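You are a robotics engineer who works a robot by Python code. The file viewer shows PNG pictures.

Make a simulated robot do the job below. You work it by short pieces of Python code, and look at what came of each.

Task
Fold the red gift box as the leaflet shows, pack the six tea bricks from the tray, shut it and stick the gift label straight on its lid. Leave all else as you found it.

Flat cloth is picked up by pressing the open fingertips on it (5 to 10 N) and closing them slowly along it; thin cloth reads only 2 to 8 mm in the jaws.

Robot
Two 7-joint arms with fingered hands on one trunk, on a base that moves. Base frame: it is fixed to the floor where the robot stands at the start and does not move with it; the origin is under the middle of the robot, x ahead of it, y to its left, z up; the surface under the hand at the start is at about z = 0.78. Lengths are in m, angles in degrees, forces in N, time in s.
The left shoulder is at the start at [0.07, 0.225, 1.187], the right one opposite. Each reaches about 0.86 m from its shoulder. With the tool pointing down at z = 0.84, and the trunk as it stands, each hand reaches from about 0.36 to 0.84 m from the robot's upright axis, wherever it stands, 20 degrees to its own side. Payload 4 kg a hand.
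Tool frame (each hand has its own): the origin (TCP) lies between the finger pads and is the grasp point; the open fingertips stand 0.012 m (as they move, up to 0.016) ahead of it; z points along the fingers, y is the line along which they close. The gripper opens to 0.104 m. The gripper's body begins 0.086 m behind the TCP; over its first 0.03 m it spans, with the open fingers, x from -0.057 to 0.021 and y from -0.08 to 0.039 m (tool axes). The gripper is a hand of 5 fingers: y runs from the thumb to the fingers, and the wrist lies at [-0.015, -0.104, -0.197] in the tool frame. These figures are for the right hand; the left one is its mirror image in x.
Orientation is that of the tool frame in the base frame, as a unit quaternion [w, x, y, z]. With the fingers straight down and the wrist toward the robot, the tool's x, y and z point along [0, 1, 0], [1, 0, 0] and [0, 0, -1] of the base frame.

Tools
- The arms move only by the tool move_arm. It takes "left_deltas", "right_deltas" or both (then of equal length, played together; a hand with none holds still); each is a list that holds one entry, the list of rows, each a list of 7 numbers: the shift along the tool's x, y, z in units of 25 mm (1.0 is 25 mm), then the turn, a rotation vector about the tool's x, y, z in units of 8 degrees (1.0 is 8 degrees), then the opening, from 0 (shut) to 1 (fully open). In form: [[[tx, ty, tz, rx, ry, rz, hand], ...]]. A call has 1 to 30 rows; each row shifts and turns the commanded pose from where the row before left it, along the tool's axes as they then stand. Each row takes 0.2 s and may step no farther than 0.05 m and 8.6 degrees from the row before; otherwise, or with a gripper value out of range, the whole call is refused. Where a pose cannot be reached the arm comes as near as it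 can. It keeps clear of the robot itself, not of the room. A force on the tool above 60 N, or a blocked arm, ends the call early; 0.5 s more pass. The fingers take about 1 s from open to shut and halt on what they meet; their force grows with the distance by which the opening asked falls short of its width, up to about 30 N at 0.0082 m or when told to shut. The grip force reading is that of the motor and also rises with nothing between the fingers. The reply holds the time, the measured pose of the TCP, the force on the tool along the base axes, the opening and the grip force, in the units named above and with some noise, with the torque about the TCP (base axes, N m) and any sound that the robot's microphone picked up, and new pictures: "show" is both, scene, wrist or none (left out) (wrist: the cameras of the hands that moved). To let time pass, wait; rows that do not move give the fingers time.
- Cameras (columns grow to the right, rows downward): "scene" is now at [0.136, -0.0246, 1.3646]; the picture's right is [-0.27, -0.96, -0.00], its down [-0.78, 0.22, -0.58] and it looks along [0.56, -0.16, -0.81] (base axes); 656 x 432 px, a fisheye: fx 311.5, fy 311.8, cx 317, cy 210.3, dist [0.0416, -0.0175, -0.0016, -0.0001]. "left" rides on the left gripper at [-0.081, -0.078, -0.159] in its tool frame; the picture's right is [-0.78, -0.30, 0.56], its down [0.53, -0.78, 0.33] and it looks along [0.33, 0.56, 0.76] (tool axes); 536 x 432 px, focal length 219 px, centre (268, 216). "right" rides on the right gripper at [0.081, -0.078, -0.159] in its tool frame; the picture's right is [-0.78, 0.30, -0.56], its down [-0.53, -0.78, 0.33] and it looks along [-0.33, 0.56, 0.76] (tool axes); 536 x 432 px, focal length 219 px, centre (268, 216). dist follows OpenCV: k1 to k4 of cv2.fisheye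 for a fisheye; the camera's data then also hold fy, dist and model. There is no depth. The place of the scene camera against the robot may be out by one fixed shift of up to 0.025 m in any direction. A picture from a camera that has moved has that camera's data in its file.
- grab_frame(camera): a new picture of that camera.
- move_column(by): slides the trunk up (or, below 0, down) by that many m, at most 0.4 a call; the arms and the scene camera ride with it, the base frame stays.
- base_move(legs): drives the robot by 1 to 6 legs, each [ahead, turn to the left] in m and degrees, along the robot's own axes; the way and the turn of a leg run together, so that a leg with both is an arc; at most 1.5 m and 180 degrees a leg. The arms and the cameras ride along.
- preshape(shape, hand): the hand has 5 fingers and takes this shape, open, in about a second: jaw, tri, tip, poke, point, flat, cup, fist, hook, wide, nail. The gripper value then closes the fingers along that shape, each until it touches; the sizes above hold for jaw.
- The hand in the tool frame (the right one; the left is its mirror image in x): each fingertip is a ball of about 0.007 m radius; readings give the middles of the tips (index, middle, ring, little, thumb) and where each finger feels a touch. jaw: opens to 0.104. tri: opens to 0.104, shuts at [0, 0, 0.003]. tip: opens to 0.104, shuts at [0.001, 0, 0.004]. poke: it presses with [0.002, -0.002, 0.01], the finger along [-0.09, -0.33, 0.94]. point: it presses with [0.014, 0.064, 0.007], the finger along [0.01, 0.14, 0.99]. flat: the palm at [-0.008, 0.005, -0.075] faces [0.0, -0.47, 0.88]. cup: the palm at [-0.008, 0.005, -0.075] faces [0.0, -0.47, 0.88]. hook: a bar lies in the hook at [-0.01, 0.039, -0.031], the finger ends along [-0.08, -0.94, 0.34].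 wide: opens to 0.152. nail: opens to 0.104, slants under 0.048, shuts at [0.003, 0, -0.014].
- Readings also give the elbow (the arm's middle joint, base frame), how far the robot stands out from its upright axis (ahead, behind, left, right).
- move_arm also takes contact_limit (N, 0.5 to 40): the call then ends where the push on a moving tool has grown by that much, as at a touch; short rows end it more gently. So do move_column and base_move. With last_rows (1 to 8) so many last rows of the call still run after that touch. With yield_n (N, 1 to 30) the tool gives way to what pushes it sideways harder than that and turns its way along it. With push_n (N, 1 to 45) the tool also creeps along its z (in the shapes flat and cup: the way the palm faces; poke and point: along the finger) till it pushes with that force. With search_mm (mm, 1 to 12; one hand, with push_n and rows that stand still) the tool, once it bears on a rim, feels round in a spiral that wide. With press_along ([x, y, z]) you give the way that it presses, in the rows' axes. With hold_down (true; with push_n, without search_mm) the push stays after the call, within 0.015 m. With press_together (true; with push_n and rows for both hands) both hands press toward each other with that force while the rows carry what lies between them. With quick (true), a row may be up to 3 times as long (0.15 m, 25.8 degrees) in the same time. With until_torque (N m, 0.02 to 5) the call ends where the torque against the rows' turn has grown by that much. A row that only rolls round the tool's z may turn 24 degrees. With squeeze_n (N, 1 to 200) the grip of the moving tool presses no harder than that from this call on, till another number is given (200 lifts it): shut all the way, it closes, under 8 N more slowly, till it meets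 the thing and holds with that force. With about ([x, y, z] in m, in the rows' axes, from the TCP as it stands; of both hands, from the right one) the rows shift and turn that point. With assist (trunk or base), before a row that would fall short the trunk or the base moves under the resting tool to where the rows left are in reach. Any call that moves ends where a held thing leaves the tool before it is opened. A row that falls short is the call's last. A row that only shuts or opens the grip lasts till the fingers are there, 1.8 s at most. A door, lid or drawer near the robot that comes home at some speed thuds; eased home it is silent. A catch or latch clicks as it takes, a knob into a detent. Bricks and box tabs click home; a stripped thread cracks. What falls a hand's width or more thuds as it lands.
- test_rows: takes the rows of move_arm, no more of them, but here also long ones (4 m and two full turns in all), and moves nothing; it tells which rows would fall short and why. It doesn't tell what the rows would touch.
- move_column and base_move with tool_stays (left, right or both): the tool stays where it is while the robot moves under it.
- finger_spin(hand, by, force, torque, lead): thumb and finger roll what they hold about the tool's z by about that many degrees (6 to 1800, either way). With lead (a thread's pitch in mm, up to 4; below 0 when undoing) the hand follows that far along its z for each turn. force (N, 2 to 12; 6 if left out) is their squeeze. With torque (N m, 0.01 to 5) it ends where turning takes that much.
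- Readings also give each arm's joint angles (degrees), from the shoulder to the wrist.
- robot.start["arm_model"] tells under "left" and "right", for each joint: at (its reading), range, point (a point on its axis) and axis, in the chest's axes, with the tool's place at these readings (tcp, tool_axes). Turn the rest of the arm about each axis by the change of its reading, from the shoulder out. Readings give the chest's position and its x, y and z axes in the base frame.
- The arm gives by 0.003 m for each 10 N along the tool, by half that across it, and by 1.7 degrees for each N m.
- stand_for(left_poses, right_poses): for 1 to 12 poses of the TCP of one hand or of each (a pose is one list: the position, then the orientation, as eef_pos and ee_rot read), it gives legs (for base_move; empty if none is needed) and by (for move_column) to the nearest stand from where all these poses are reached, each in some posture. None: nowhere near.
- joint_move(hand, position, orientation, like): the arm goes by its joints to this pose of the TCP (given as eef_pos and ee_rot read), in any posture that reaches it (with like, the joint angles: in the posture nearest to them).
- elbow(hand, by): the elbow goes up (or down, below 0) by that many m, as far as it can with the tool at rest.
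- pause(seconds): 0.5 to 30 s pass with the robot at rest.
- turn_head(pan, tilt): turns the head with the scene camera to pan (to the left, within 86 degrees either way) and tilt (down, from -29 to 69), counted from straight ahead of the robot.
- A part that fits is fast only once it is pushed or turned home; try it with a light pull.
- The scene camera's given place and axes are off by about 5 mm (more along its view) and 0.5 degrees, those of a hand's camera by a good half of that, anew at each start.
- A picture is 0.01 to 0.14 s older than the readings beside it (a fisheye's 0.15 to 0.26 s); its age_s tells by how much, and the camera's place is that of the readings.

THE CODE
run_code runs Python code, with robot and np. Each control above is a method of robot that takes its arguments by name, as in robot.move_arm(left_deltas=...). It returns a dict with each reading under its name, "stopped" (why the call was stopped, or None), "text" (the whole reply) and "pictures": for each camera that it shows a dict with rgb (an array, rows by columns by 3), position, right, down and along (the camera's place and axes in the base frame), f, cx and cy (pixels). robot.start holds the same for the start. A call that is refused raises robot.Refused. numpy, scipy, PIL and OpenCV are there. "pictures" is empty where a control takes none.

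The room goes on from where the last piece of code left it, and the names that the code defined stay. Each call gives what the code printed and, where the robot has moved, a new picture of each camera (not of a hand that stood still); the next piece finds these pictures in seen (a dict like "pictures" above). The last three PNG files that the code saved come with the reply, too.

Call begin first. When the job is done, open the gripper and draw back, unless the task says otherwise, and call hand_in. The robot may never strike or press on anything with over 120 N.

Request:
begin()

```text
The code runs in /workdir/runs/start0.
t: 0.0
left_eef_pos: [0.608, 0.0458, 1.0592]
left_ee_rot: [-0.001, 0.707, 0.707, 0.0]
left_force: [-0.1, 0.9, 0.2]
left_torque: [-0.02, 0.0, 0.02]
left_opening: 0.1037
left_grip_force: 0.0
left_shape: jaw
left_fingertips: [[-0.0056, 0.058, 0.0033], [0.0112, 0.0587, 0.0041], [0.0276, 0.0608, -0.0006], [0.0431, 0.0574, -0.0193], [0.0008, -0.0597, 0.002]]
left_joint angles: [68.7, 12.7, -47.6, 93.0, 32.1, -105.0, 49.2]
left_elbow: [0.3781, 0.2813, 1.0812]
right_eef_pos: [0.4632, -0.3979, 1.0061]
right_ee_rot: [0.0, 0.707, 0.707, 0.0]
right_force: [-0.4, -0.7, 0.0]
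right_torque: [-0.02, 0.03, 0.0]
right_opening: 0.1035
right_grip_force: 0.0
right_shape: jaw
right_fingertips: [[0.0066, 0.0576, 0.0029], [-0.0114, 0.0593, 0.0041], [-0.0284, 0.0599, -0.0012], [-0.0439, 0.0575, -0.0187], [-0.0002, -0.0595, 0.003]]
right_joint angles: [-15.7, 145.9, -20.6, 122.2, 47.2, -3.0, 93.7]
right_elbow: [0.163, -0.4167, 1.4412]
trunk travel left (down, up): [-0.682, 0.258]
robot x, y, heading: [-0.0015, -0.001, 0.2]
stands out: [0.685, 0.27, 0.356, 0.488]
chest position: [-0.0005, 0.0002, 1.1857]
chest axes: [[1.0, 0.0, -0.0002], [0.0, 1.0, 0.0001], [0.0002, -0.0001, 1.0]]
head pan, tilt: [-15.9, 54.5]
at 0 s; pictures: scene, right, left
```

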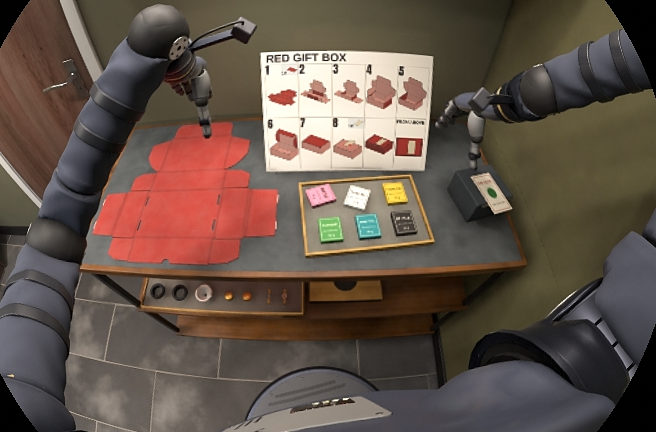

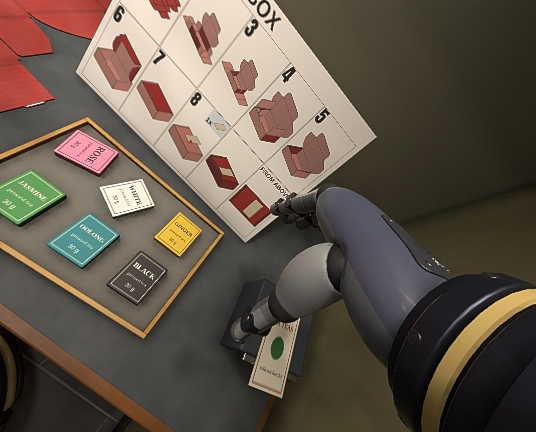

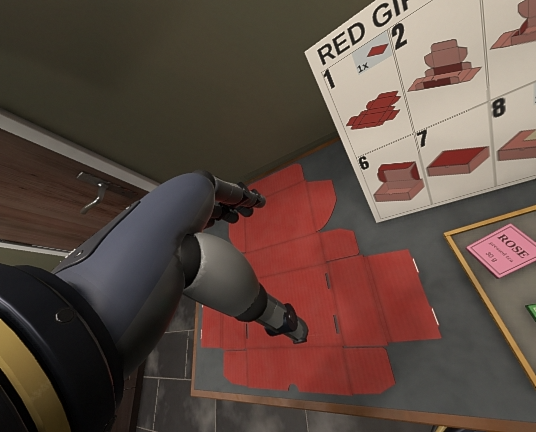

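```python
import numpy as np, cv2, json
from PIL import Image
s=robot.start
print(s.keys())
for k,v in s['pictures'].items():
    print(k,{a:b for a,b in v.items() if a!='rgb'})
print(s['arm_model'])
im=s['pictures']['scene']['rgb']
def crop(im,x0,y0,x1,y1,sc,name):
    c=cv2.resize(im[y0:y1,x0:x1],None,fx=sc,fy=sc,interpolation=cv2.INTER_CUBIC)
    Image.fromarray(c).save(name)
crop(im,255,45,440,180,6,'a.png')
crop(im,80,110,300,280,5,'b.png')
```

```text
dict_keys(['stopped', 'text', 't', 'left_eef_pos', 'left_ee_rot', 'left_force', 'left_torque', 'left_opening', 'left_grip_force', 'left_shape', 'left_fingertips', 'left_joint angles', 'left_elbow', 'right_eef_pos', 'right_ee_rot', 'right_force', 'right_torque', 'right_opening', 'right_grip_force', 'right_shape', 'right_fingertips', 'right_joint angles', 'right_elbow', 'trunk travel left (down, up)', 'robot x, y, heading', 'stands out', 'chest position', 'chest axes', 'head pan, tilt', 'pictures', 'arm_model'])
scene {'position': array([ 0.136 , -0.0246,  1.3646]), 'right': array([-2.732e-01, -9.620e-01, -1.000e-04]), 'down': array([-0.7836,  0.2226, -0.58  ]), 'along': array([ 0.558 , -0.1584, -0.8146]), 'f': 311.5, 'cx': 317.0, 'cy': 210.3, 'fy': 311.8, 'dist': array([ 0.0416, -0.0175, -0.0016, -0.0001]), 'model': 'fisheye', 'age_s': 0.168}
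right {'position': array([ 0.3864, -0.318 ,  1.1631]), 'right': array([ 0.2964, -0.7761,  0.5566]), 'down': array([-0.7769, -0.5349, -0.3321]), 'along': array([ 0.5555, -0.334 , -0.7614]), 'f': 218.8, 'cx': 268.0, 'cy': 216.0, 'age_s': 0.027}
left {'position': array([ 0.531 , -0.0359,  1.219 ]), 'right': array([-0.2967, -0.7761, -0.5565]), 'down': array([-0.7772,  0.5349, -0.3315]), 'along': array([ 0.5549,  0.3342, -0.7618]), 'f': 218.8, 'cx': 268.0, 'cy': 216.0, 'age_s': 0.04}
{'left': {'at': [68.69, 12.69, -47.57, 92.98, 32.14, -105.03, 49.15], 'range': [[-66.0, 170.0], [-23.0, 147.0], [-147.0, 147.0], [2.0, 144.0], [-164.0, 164.0], [-115.0, 115.0], [-172.0, 172.0]], 'point': [[0.0698, 0.1551, 0.0001], [0.0698, 0.2251, 0.0001], [0.1598, 0.2469, -0.035], [0.3777, 0.2832, -0.1055], [0.4308, 0.2144, -0.0537], [0.5042, 0.0604, 0.0701], [0.5373, 0.0604, 0.0262]], 'axis': [[0.0, -1.0, 0.0001], [0.3632, 0.0001, 0.9317], [-0.9089, -0.2196, 0.3544], [-0.1301, -0.6583, -0.7415], [-0.3484, 0.7305, -0.5874], [-0.604, -0.6541, -0.4553], [-0.602, 0.0001, 0.7985]], 'slides': [False, False, False, False, False, False, False], 'tcp': [0.6087, 0.0454, -0.1271], 'tool_axes': [[-0.0001, 1.0, -0.0001], [1.0, 0.0001, 0.0002], [0.0002, -0.0001, -1.0]]}, 'right': {'at': [-15.65, 145.93, -20.57, 122.21, 47.25, -3.0, 93.73], 'range': [[-66.0, 170.0], [-23.0, 147.0], [-147.0, 147.0], [2.0, 144.0], [-164.0, 164.0], [-115.0, 115.0], [-172.0, 172.0]], 'point': [[0.0698, -0.1549, 0.0001], [0.0698, -0.2249, 0.0001], [0.0919, -0.2803, 0.0791], [0.1604, -0.4155, 0.2545], [0.2327, -0.4229, 0.184], [0.359, -0.4119, 0.0156], [0.3921, -0.4119, -0.0283]], 'axis': [[0.0, -1.0, 0.0001], [-0.963, 0.0, 0.2696], [0.2233, -0.5601, 0.7978], [0.4797, 0.7756, 0.4103], [0.599, 0.0523, -0.7991], [0.7965, 0.0646, 0.6012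], [0.6025, 0.0, -0.7981]], 'slides': [False, False, False, False, False, False, False], 'tcp': [0.4636, -0.3969, -0.1815], 'tool_axes': [[0.0004, 1.0, 0.0003], [1.0, -0.0004, 0.0009], [0.0009, 0.0003, -1.0]]}}
at 0 s; pictures: a.png, b.png
```

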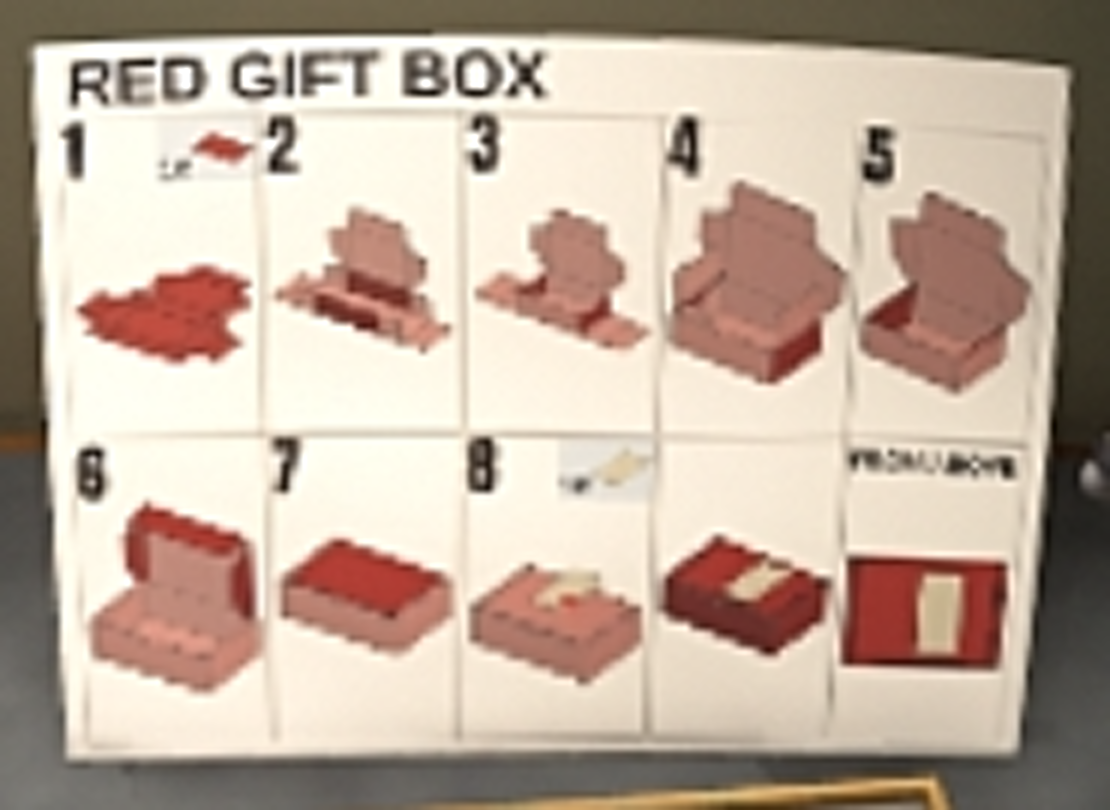

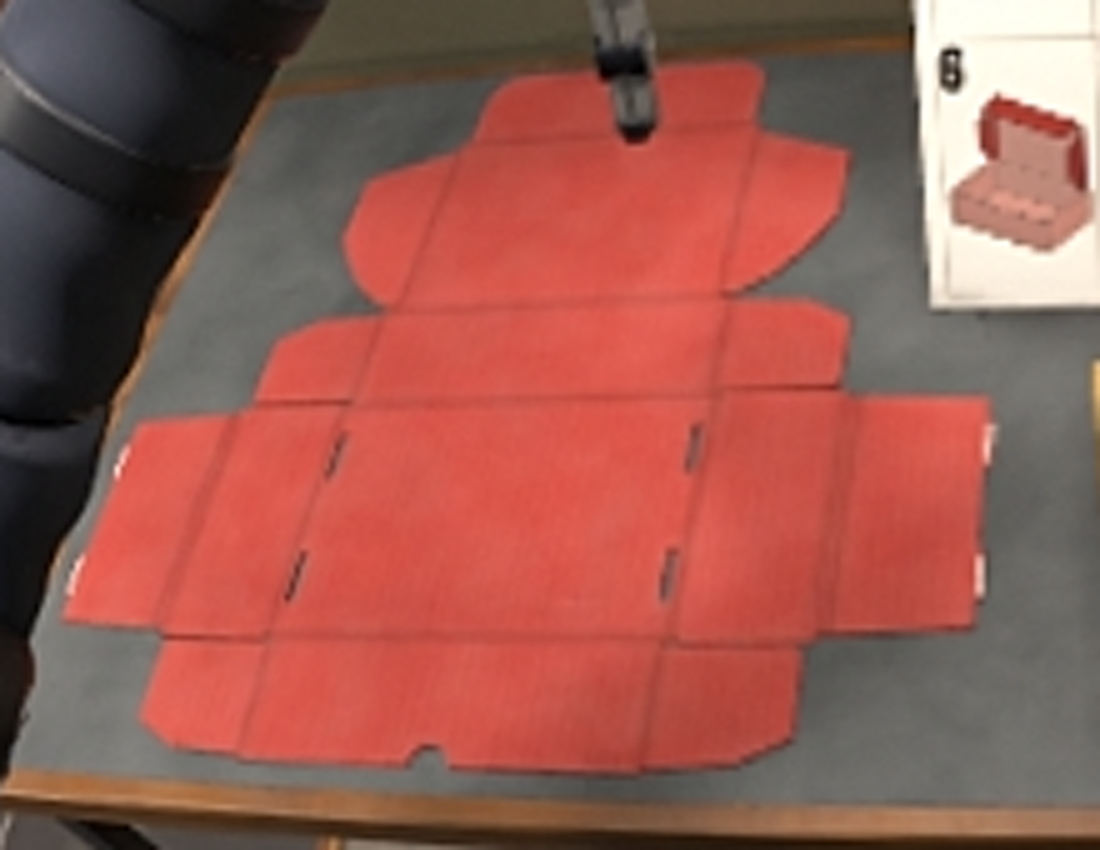

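```python
import time
helpers = r'''
import numpy as np, cv2
from PIL import Image
from scipy.spatial.transform import Rotation as Rot, Slerp
np.set_printoptions(precision=4,suppress=True,linewidth=160)
def q2R(q): return Rot.from_quat([q[1],q[2],q[3],q[0]]).as_matrix()
def R2q(R):
    q=Rot.from_matrix(R).as_quat(); return [float(q[3]),float(q[0]),float(q[1]),float(q[2])]
def unit(v):
    v=np.array(v,float); return v/np.linalg.norm(v)
def rot(axis,deg): return Rot.from_rotvec(unit(axis)*np.radians(deg)).as_matrix()
def Rzy(z,y):
    z=unit(z); y=np.array(y,float); y=unit(y-z*(y@z)); return np.column_stack([np.cross(y,z),y,z])
def ray(cam,u,v):
    if cam.get('model')=='fisheye':
        K=np.array([[cam['f'],0,cam['cx']],[0,cam['fy'],cam['cy']],[0,0,1.]])
        x=(u-cam['cx'])/cam['f']; y=(v-cam['cy'])/cam['fy']; td=np.hypot(x,y); k=cam['dist']; t=td
        for _ in range(20):
            t=td/(1+k[0]*t**2+k[1]*t**4+k[2]*t**6+k[3]*t**8)
        s=np.sin(t)/max(td,1e-9); d=np.array([x*s,y*s,np.cos(t)])
    else:
        d=np.array([(u-cam['cx'])/cam['f'],(v-cam['cy'])/cam['f'],1.])
    return unit(d[0]*np.array(cam['right'])+d[1]*np.array(cam['down'])+d[2]*np.array(cam['along']))
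def proj(cam,P):
    P=np.atleast_2d(np.array(P,float))-cam['position']
    x=P@cam['right']; y=P@cam['down']; z=P@cam['along']
    if cam.get('model')=='fisheye':
        r=np.hypot(x,y); t=np.arctan2(r,z); k=cam['dist']
        td=t*(1+k[0]*t**2+k[1]*t**4+k[2]*t**6+k[3]*t**8)
        return np.column_stack([cam['cx']+cam['f']*td*x/np.maximum(r,1e-9),cam['cy']+cam['fy']*td*y/np.maximum(r,1e-9)])
    z=np.where(z>1e-4,z,np.nan)
    return np.column_stack([cam['cx']+cam['f']*x/z,cam['cy']+cam['f']*y/z])
def onz(cam,u,v,z):
    d=ray(cam,u,v); p=np.array(cam['position']); return p+d*(z-p[2])/d[2]
def onplane(cam,u,v,p0,n):
    d=ray(cam,u,v); p=np.array(cam['position']); n=np.array(n,float); return p+d*((np.array(p0)-p)@n)/(d@n)
def tri(obs):
    A=np.zeros((3,3)); b=np.zeros(3)
    for cam,u,v in obs:
        d=ray(cam,u,v); M=np.eye(3)-np.outer(d,d); A+=M; b+=M@cam['position']
    P=np.linalg.solve(A,b)
    return P,[float(np.linalg.norm(np.cross(ray(c,u,v),P-c['position']))) for c,u,v in obs]
def crop(im,x0,y0,x1,y1,sc,name):
    if isinstance(im,dict): im=im['rgb']
    c=cv2.resize(im[y0:y1,x0:x1],None,fx=sc,fy=sc,interpolation=cv2.INTER_CUBIC)
    Image.fromarray(c).save(name)
def rect(cam,o,ex,ey,w,h,res):
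    # picture of a plane: pixel (i,j) = o+ex*i*res+ey*j*res
    W=int(w/res);H=int(h/res)
    I,J=np.meshgrid(np.arange(W),np.arange(H))
    P=np.array(o)+np.array(ex)*I.reshape(-1,1)*res+np.array(ey)*J.reshape(-1,1)*res
    uv=np.nan_to_num(proj(cam,P),nan=-10).astype(np.float32).reshape(H,W,2)
    return cv2.remap(cam['rgb'],uv[...,0],uv[...,1],cv2.INTER_CUBIC)
def top(cam,z,x0,x1,y0,y1,res=0.0005,name=None,grid=0.05):
    im=rect(cam,[x1,y1,z],[0,-1,0],[-1,0,0],y1-y0,x1-x0,res).copy()
    if grid:
        for x in np.arange(np.ceil(x0/grid)*grid,x1,grid):
            j=int(round((x1-x)/res)); cv2.putText(im,'%.2f'%x,(0,j),0,0.4,(255,255,0),1)
            for y in np.arange(np.ceil(y0/grid)*grid,y1,grid):
                i=int(round((y1-y)/res)); cv2.drawMarker(im,(i,j),(0,255,255),cv2.MARKER_CROSS,7,1)
        for y in np.arange(np.ceil(y0/grid)*grid,y1,grid):
            i=int(round((y1-y)/res)); cv2.putText(im,'%.2f'%y,(i-15,12),0,0.4,(255,255,0),1)
    if name: Image.fromarray(im).save(name)
    return im
'''
open('/workdir/helpers.py','w').write(helpers)
exec(helpers)
P0=s['pictures']
top(P0['scene'],0.78,0.25,0.85,-0.6,0.55,0.001,'a.png')
top(P0['left'],0.78,0.25,0.85,-0.6,0.55,0.001,'b.png')
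top(P0['right'],0.78,0.25,0.85,-0.6,0.55,0.001,'c.png')
```

```text
at 0 s; pictures: a.png, b.png, c.png
```

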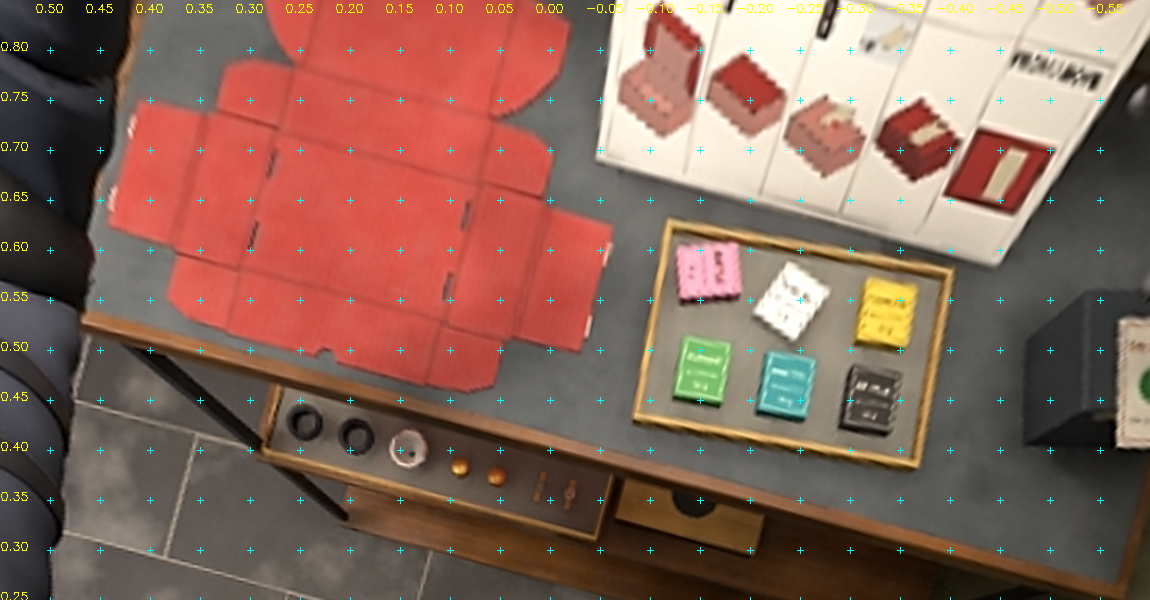

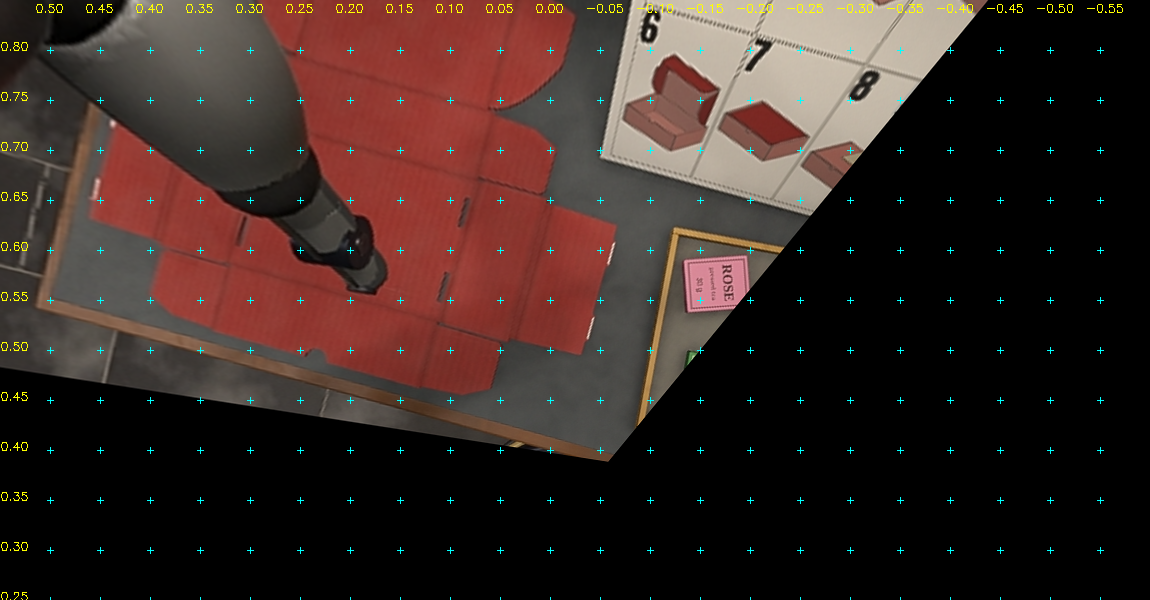

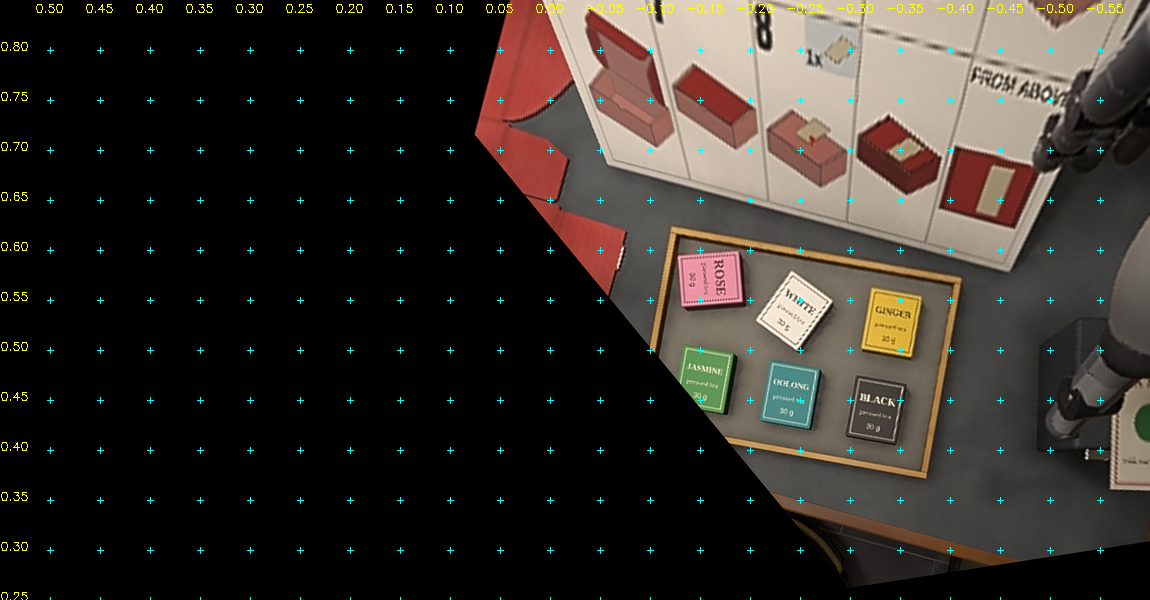

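```python
helpers2 = r'''
ST={}
def upd(r):
    for k,v in r.items():
        if k not in('pictures','text'): ST[k]=v
    return r
def pose(h): return np.array(ST[h+'_eef_pos']),q2R(ST[h+'_ee_rot'])
GRIP={'left':1.0,'right':1.0}
CMD={}
def sync(h=None):
    for a in ([h] if h else ['left','right']): CMD[a]=pose(a)
def nsteps(p,R,p1,R1,step,astep):
    a=np.degrees(Rot.from_matrix(R.T@R1).magnitude())
    return int(max(1,np.ceil(np.linalg.norm(p1-p)/step-1e-6),np.ceil(a/astep-1e-6)))
def interp(p,R,p1,R1,n):
    rv=Rot.from_matrix(R.T@R1).as_rotvec()
    return [(p+(p1-p)*(i/n),R@Rot.from_rotvec(rv*i/n).as_matrix()) for i in range(1,n+1)]
def torows(p,R,poses,g):
    rows=[]
    for i,(p1,R1) in enumerate(poses):
        gi=g[i] if hasattr(g,'__len__') else g
        rows.append([float(x) for x in R.T@(p1-p)/0.025]+[float(x) for x in np.degrees(Rot.from_matrix(R.T@R1).as_rotvec())/8]+[float(gi)])
        p,R=p1,R1
    return rows
def brief(r,hs=('left','right')):
    out='t=%.1f'%r['t']
    if r.get('stopped'): out+=' STOP: '+str(r['stopped'])
    for h in hs:
        out+=' | %s p=%s F=%s op=%.4f'%(h[0].upper(),np.array(r[h+'_eef_pos']),np.array(r[h+'_force']),r[h+'_opening'])
        if h in CMD:
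            e=np.array(r[h+'_eef_pos'])-CMD[h][0]; a=np.degrees(Rot.from_matrix(q2R(r[h+'_ee_rot']).T@CMD[h][1]).magnitude())
            out+=' err=%s %.1fdeg'%(np.round(e*1000,1),a)
    print(out)
    known=('t:','left_','right_','trunk travel','robot x','stands out','chest ','head pan')
    for l in r['text'].split('\n'):
        if l.strip() and (not l.startswith(known) or 'touch' in l): print('   >',l)
def play(paths,grips=None,quiet=False,**kw):
    # paths: {hand:[(p,R),...]} already fine enough
    grips=grips or {}
    n=max(len(v) for v in paths.values())
    paths={h:list(v)+[v[-1]]*(n-len(v)) for h,v in paths.items()}
    G={}
    for h in paths:
        g=grips.get(h,GRIP[h]); g=list(g) if hasattr(g,'__len__') else [g]*n
        G[h]=g+[g[-1]]*(n-len(g))
    r=None
    for i in range(0,n,30):
        a={h+'_deltas':[torows(*CMD[h],paths[h][i:i+30],G[h][i:i+30])] for h in paths}
        r=upd(robot.move_arm(**a,**kw))
        for h in paths:
            CMD[h]=paths[h][i:i+30][-1]; GRIP[h]=G[h][i:i+30][-1]
        if r['stopped']: break
    if not quiet or r['stopped']: brief(r,tuple(paths))
    if r['stopped'] or any(k in kw for k in('push_n','yield_n')):
        for h in paths: sync(h)
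    return r
def way(h,wps,step=0.03,astep=7,start=None):
    p,R=start or CMD[h]; out=[]
    for w in wps:
        if isinstance(w,tuple): p1,R1=w
        else: p1,R1=w,None
        p1=p if p1 is None else np.array(p1,float); R1=R if R1 is None else R1
        out+=interp(p,R,p1,R1,nsteps(p,R,p1,R1,step,astep)); p,R=p1,R1
    return out
def go(h,p=None,R=None,g=None,step=0.03,astep=7,**kw):
    return play({h:way(h,[(p,R)],step,astep)},{h:g} if g is not None else None,**kw)
def gow(h,wps,g=None,step=0.03,astep=7,**kw):
    return play({h:way(h,wps,step,astep)},{h:g} if g is not None else None,**kw)
def rel(h,d,**kw): return go(h,CMD[h][0]+np.array(d,float),**kw)
def grip(h,g,n=1,**kw): return play({h:[CMD[h]]*n},{h:g},**kw)
def test(h,wps):
    p,R=CMD[h]; ps=[]
    for w in wps:
        ps.append((np.array(w[0],float),w[1]))
    r=robot.test_rows(**{h+'_deltas':[torows(p,R,ps,GRIP[h])]}); print(r['text']); return r
def jm(h,p,R,like=None):
    kw={} if like is None else {'like':[float(x) for x in like]}
    r=upd(robot.joint_move(hand=h,position=[float(x) for x in p],orientation=R2q(R),**kw)); CMD[h]=(np.array(p,float),R); brief(r,(h,)); 
    if r['stopped']: sync(h)
    return r
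def shape(h,sh):
    r=upd(robot.preshape(shape=sh,hand=h)); GRIP[h]=1.0; brief(r,(h,)); return r
def cam(c):
    r=robot.grab_frame(camera=c); return r['pictures'][c]
CAMP={'right':np.array([0.081,-0.078,-0.159]),'left':np.array([-0.081,-0.078,-0.159])}
CAMR={'right':np.column_stack([[-0.7761,0.2964,-0.5566],[-0.5349,-0.7769,0.3321],[-0.334,0.5555,0.7614]]),
      'left':np.column_stack([[-0.7761,-0.2964,0.5566],[0.5349,-0.7769,0.3321],[0.334,0.5555,0.7614]])}
'''
open('/workdir/helpers2.py','w').write(helpers2)
exec(helpers2)
upd(s); sync()
# leaflet corners
tl,e=tri([(P0['scene'],260.5,52.5),(P0['left'],305,51)]);print(tl,e)
bl,e=tri([(P0['scene'],266,170.5),(P0['left'],376,221),(P0['right'],76,72)]);print(bl,e)
br,e=tri([(P0['scene'],424.5,170),(P0['right'],246,241)]);print(br,e)
tr,e=tri([(P0['scene'],433,56.5),(P0['right'],376,136)]);print(tr,e)
```

```text
[ 0.8577 -0.0916  1.031 ] [0.0074547879082280865, 0.007454787908228311]
[ 0.6987 -0.0494  0.7695] [0.003999146597995769, 0.0023452272111749565, 0.0035097443929926657]
[ 0.5965 -0.4655  0.7593] [0.004295428150530599, 0.004295428150530615]
[ 0.7526 -0.5091  1.024 ] [0.004302699063406245, 0.004302699063406152]
at 0 s; pictures: none, as the robot has not moved
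```

```python
Rdown=np.array([[0,1,0],[1,0,0],[0,0,-1.]])
LC=(tl+tr+bl+br)/4; lex=unit(br-bl+tr-tl); ley=unit(bl-tl+br-tr); ln=np.cross(ley,lex); print(LC,lex,ley,ln)
views=[]
for y in (-0.38,-0.28,-0.19):
    r=go('right',[0.585+(y+0.3)*0.25,y,0.95],Rdown)
    views.append(cam('right'))
for i,c in enumerate(views):
    Image.fromarray(rect(c,tl-lex*0.01-ley*0.01,lex,ley,0.46,0.33,0.00035)).save('v%d.png'%i)
```

```text
[ 0.7264 -0.2789  0.896 ] [-0.2412 -0.9703 -0.02  ] [-0.5089  0.1387 -0.8496] [-0.8271  0.1947  0.5272]
t=1.4 | R p=[ 0.5653 -0.3781  0.9489] F=[ 0.3  0.  -1. ] op=0.1035 err=[ 0.3  1.9 -1.1] 0.2deg
   > right joints allow a turn about the tool's z of: [100.0, -100.0]
t=2.8 | R p=[ 0.5929 -0.2784  0.9492] F=[ 0.5 -0.4 -0.2] op=0.1035 err=[ 2.9  1.6 -0.8] 0.0deg
   > right joints allow a turn about the tool's z of: [60.0, -10.0]
t=4.2 | R p=[ 0.6123 -0.1892  0.949 ] F=[0.3 0.5 0.6] op=0.1035 err=[-0.2  0.8 -1. ] 0.2deg
   > right joints allow a turn about the tool's z of: [10.0, -20.0]
at 4 s; pictures: scene, right, v0.png, v1.png, v2.png
```

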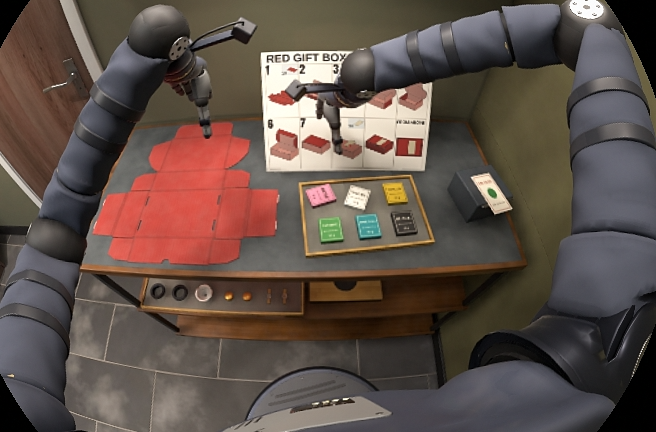

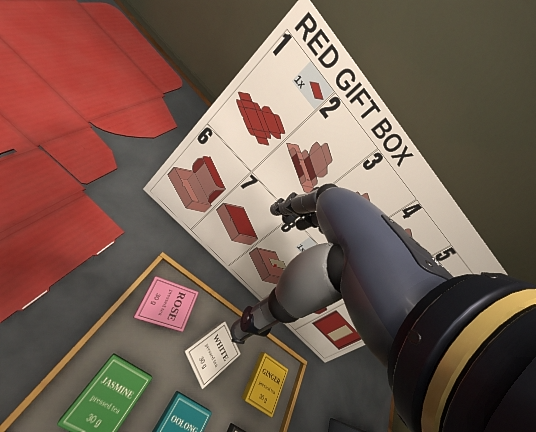

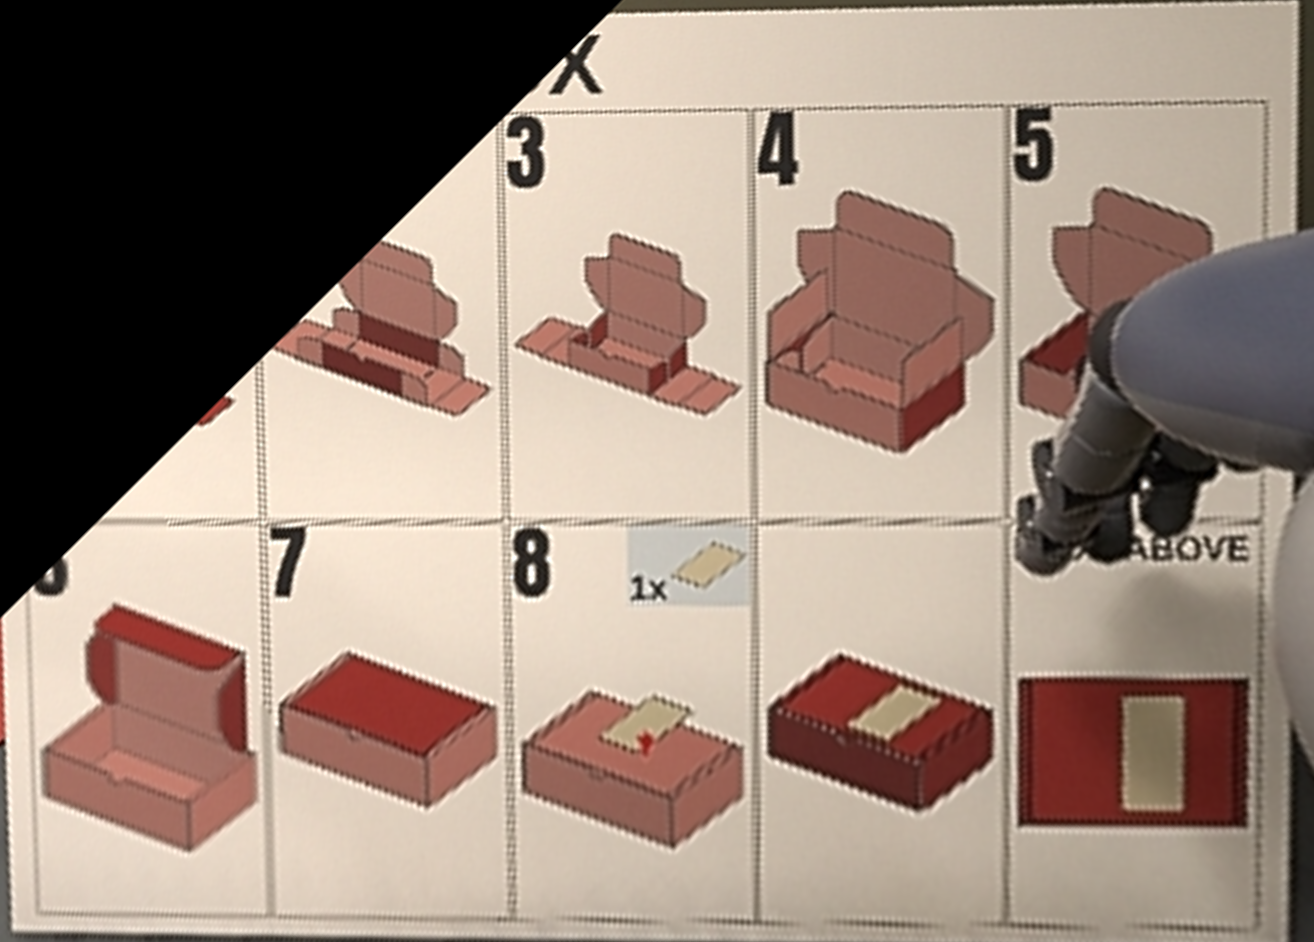

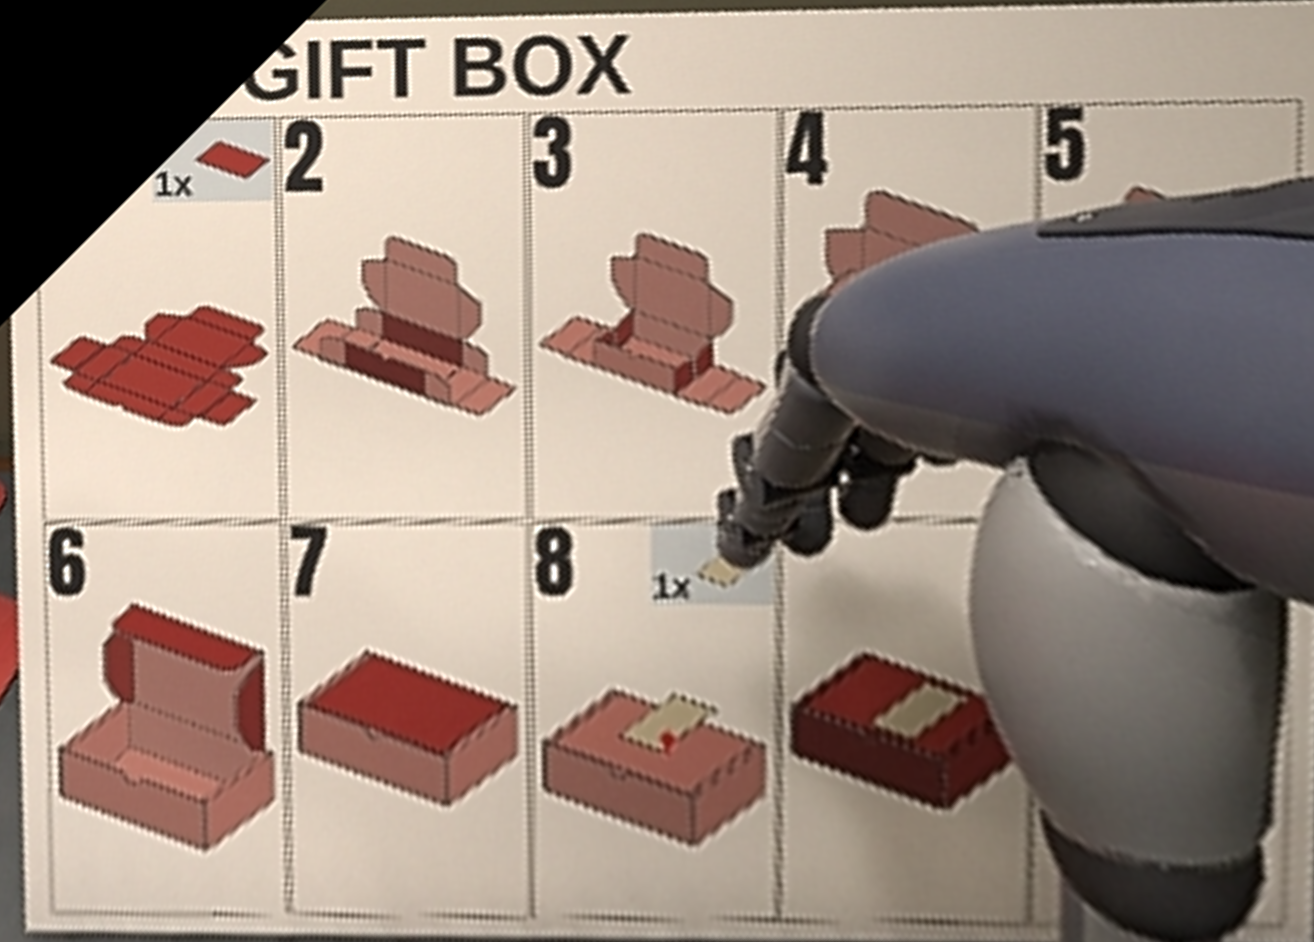

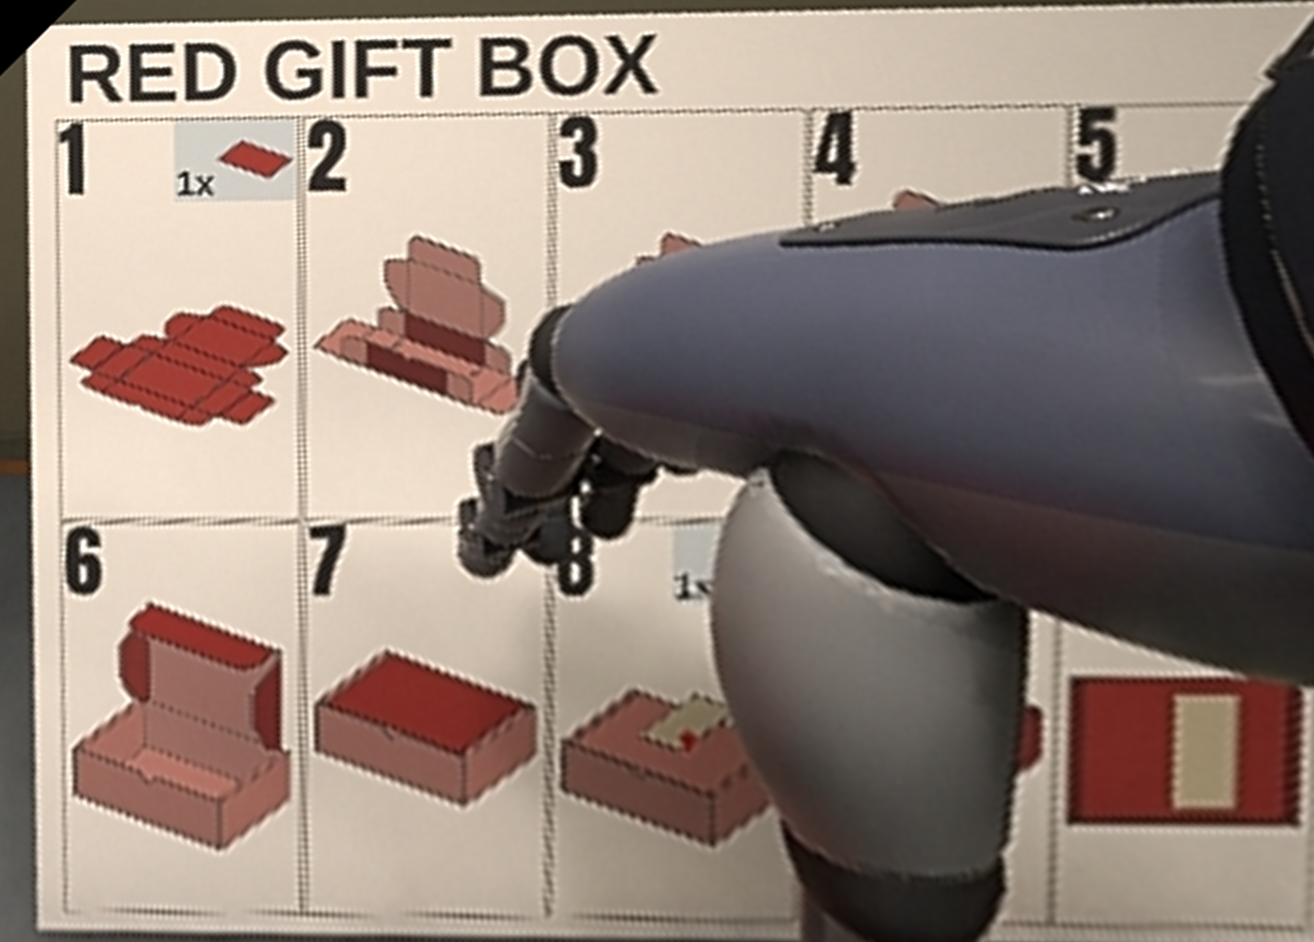

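```python
r=go('right',[0.55,-0.40,0.95],Rdown)
r=go('right',[0.545,-0.47,0.95],Rdown)
c=cam('right'); views.append(c)
Image.fromarray(rect(c,tl+lex*0.24-ley*0.01,lex,ley,0.22,0.33,0.0003)).save('v0.png')
r=go('right',[0.46,-0.40,1.0],Rdown)
ims=[]
for pan,tilt in ((70,45),(-70,45)):
    r=upd(robot.turn_head(pan=pan,tilt=tilt)); ims.append(r['pictures']['scene']['rgb'])
Image.fromarray(np.hstack(ims)).save('v1.png')
r=upd(robot.turn_head(pan=15,tilt=50))
```

```text
t=6.3 | R p=[ 0.5503 -0.3955  0.9472] F=[ 0.2  0.2 -0.3] op=0.1035 err=[ 0.3  4.5 -2.8] 0.2deg
   > right joints allow a turn about the tool's z of: [120.0, -10.0]
t=7.3 | R p=[ 0.5522 -0.4573  0.9516] F=[-0.4  0.5 -1. ] op=0.1035 err=[ 7.2 12.7  1.6] 0.8deg
   > right joints allow a turn about the tool's z of: [140.0, 0.0]
   > the right forearm leant on something, up to 41 N
   > hardest press of base, trunk or arm so far: 37 N
t=9.7 STOP: stopped in row 2 (right hand): the arm was blocked (forearm on something outside); the commanded pose is now the measured one | R p=[ 0.5463 -0.4513  0.9532] F=[-0.1 -0.5  0.7] op=0.1035 err=[ 86.3 -51.3 -46.8] 1.4deg
   > right joints allow a turn about the tool's z of: [140.0, -80.0]
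   > the right forearm leant on something, up to 72 N
   > hardest press of base, trunk or arm so far: 69 N
   > stops so far: 1
   > stopped in row 2 (right hand): the arm was blocked (forearm on something outside); the commanded pose is now the measured one
at 16 s; hardest press of base, trunk or arm so far: 69 N; pictures: scene, right, left, v0.png, v1.png
```

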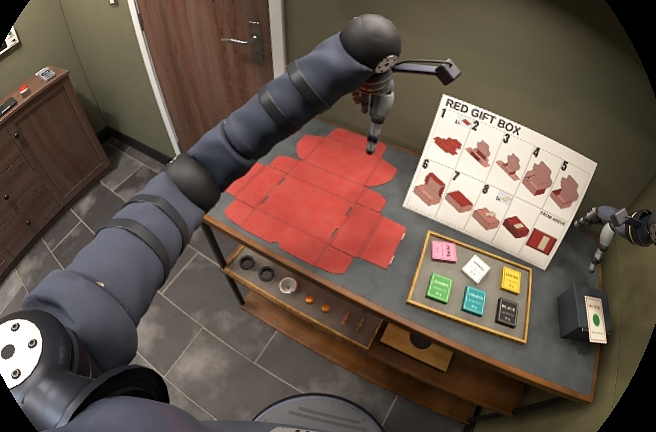

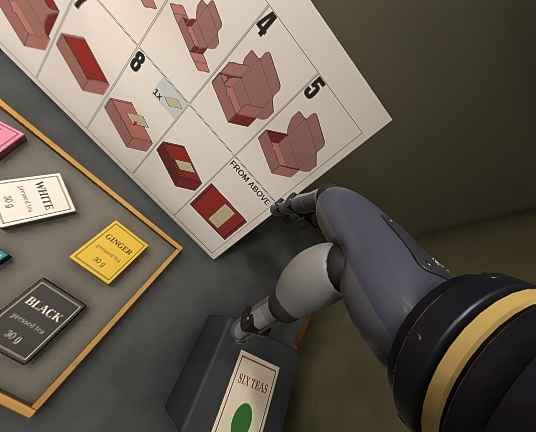

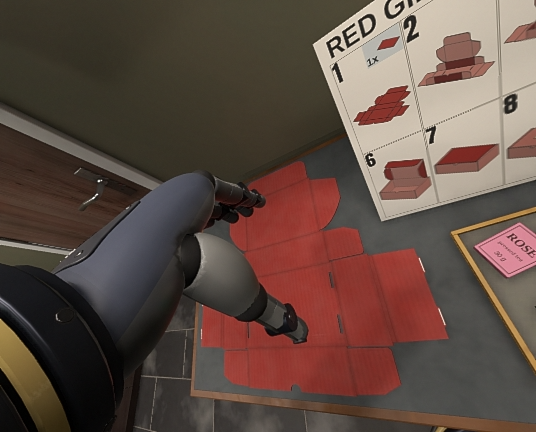

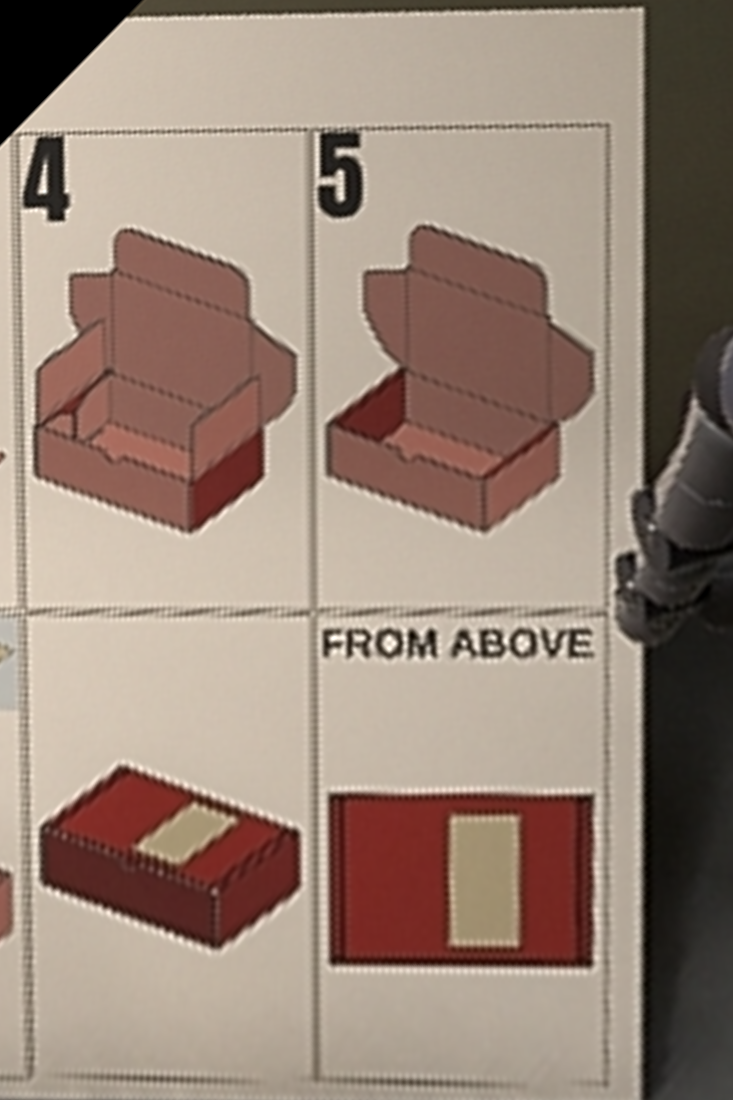

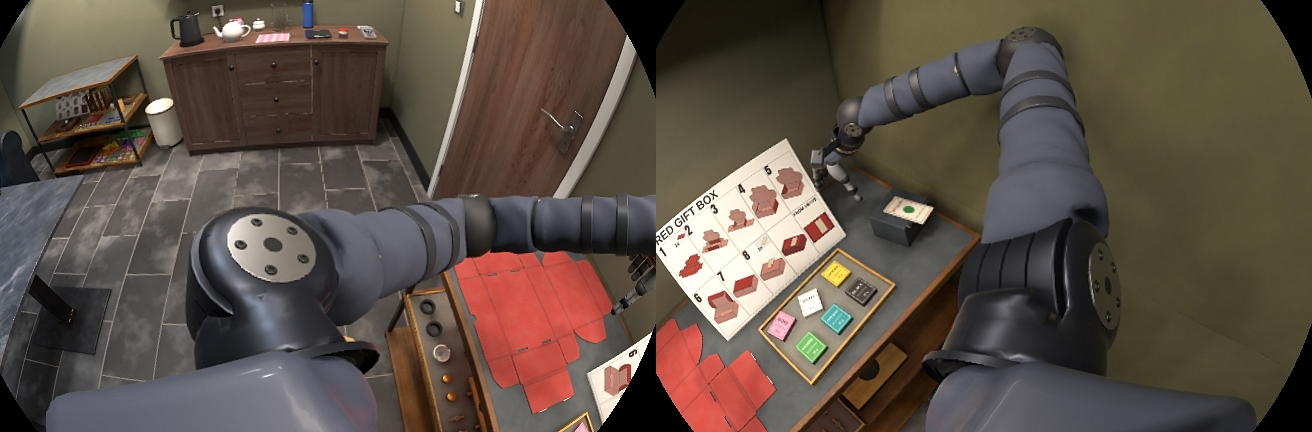

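```python
print(ST['right_elbow'],ST['right_joint angles'],ST['stands out'],ST['robot x, y, heading'],ST['chest position'],ST['chest axes'])
_brief0=brief
class Bump(Exception): pass
def brief(r,hs=('left','right')):
    out='t=%.1f'%r['t']
    if r.get('stopped'): out+=' STOP: '+str(r['stopped'])
    for h in hs:
        out+=' | %s p=%s F=%s op=%.4f'%(h[0].upper(),np.array(r[h+'_eef_pos']),np.array(r[h+'_force']),r[h+'_opening'])
        if h in CMD:
            e=np.array(r[h+'_eef_pos'])-CMD[h][0]; a=np.degrees(Rot.from_matrix(q2R(r[h+'_ee_rot']).T@CMD[h][1]).magnitude())
            out+=' err=%s %.1fdeg'%(np.round(e*1000,1),a)
    print(out)
    known=('t:','left_','right_','trunk travel','robot x','stands out','chest ','head pan','right joints allow','left joints allow','hardest press','stops so far','stopped in')
    for l in r['text'].split('\n'):
        if l.strip() and (not l.startswith(known) or 'touch' in l): print('   >',l)
def upd(r):
    for k,v in r.items():
        if k not in('pictures','text'): ST[k]=v
    ST['text']=r['text']
    if 'leant on' in r['text'] or 'arm was blocked' in r['text'] or 'bumped' in r['text']:
        print(r['text']); sync(); raise Bump()
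    return r
sync()
test('right',[([0.56,-0.38,0.97],Rdown)])
```

```text
[0.1553, -0.5348, 1.2567] [-39.6, 108.0, 20.7, 98.5, 84.9, -34.0, 25.9] [0.689, 0.27, 0.364, 0.595] [-0.0015, -0.001, 0.5] [0.0043, 0.0105, 1.1861] [[1.0, 0.0048, -0.0038], [-0.0048, 0.9999, -0.0096], [0.0038, 0.0097, 0.9999]]
every row is in reach
right fingertips at the last pose, as now bent (base frame): [[0.614, -0.382, 0.967], [0.615, -0.399, 0.965], [0.615, -0.416, 0.969], [0.613, -0.432, 0.988], [0.497, -0.388, 0.967]]
at 16 s; hardest press of base, trunk or arm so far: 69 N; pictures: scene
```

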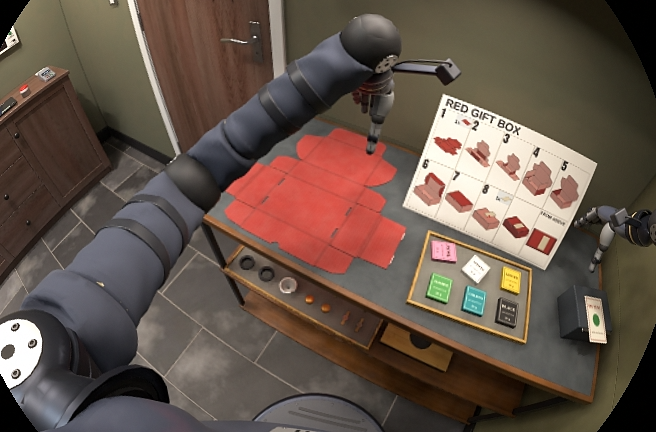

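```python
r=robot.elbow(hand='right',by=0.12); print(r['text'])
```

```text
t: 17.5
left_eef_pos: [0.6107, 0.0539, 1.0571]
left_ee_rot: [0.002, 0.706, 0.708, -0.004]
left_force: [-0.1, -1.1, 0.4]
left_torque: [0.04, -0.06, 0.01]
left_opening: 0.1037
left_grip_force: 0.0
left_shape: jaw
left_fingertips: [[-0.0056, 0.058, 0.0033], [0.0112, 0.0587, 0.0041], [0.0276, 0.0608, -0.0006], [0.0431, 0.0574, -0.0193], [0.0008, -0.0597, 0.002]]
left_joint angles: [68.8, 12.4, -47.6, 92.8, 32.1, -105.1, 49.2]
left_elbow: [0.378, 0.2817, 1.0789]
right_eef_pos: [0.5463, -0.4488, 0.9519]
right_ee_rot: [0.001, 0.703, 0.711, -0.008]
right_force: [0.4, 1.7, 0.2]
right_torque: [-0.04, -0.03, -0.03]
right_opening: 0.1035
right_grip_force: 0.0
right_shape: jaw
right_fingertips: [[0.0066, 0.0576, 0.0029], [-0.0114, 0.0593, 0.0041], [-0.0284, 0.0599, -0.0012], [-0.0439, 0.0575, -0.0187], [-0.0002, -0.0595, 0.003]]
right_joint angles: [-39.9, 108.6, 20.7, 98.9, 84.4, -33.5, 27.3]
right_elbow: [0.1602, -0.5337, 1.2595]
right hand out of reach, approached as far as the arm can: row 1
the right forearm leant on something, up to 67 N
trunk travel left (down, up): [-0.682, 0.258]
robot x, y, heading: [-0.0015, -0.0009, 0.4]
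stands out: [0.687, 0.27, 0.363, 0.596]
chest position: [0.0025, 0.0105, 1.1864]
chest axes: [[1.0, 0.0041, -0.0024], [-0.0041, 1.0, -0.0087], [0.0024, 0.0087, 1.0]]
head pan, tilt: [15.0, 50.1]
hardest press of base, trunk or arm so far: 69 N
stops so far: 2
stopped (right hand): the arm was blocked (forearm on something outside); the commanded pose is now the measured one
at 18 s; hardest press of base, trunk or arm so far: 69 N; pictures: scene, right
```

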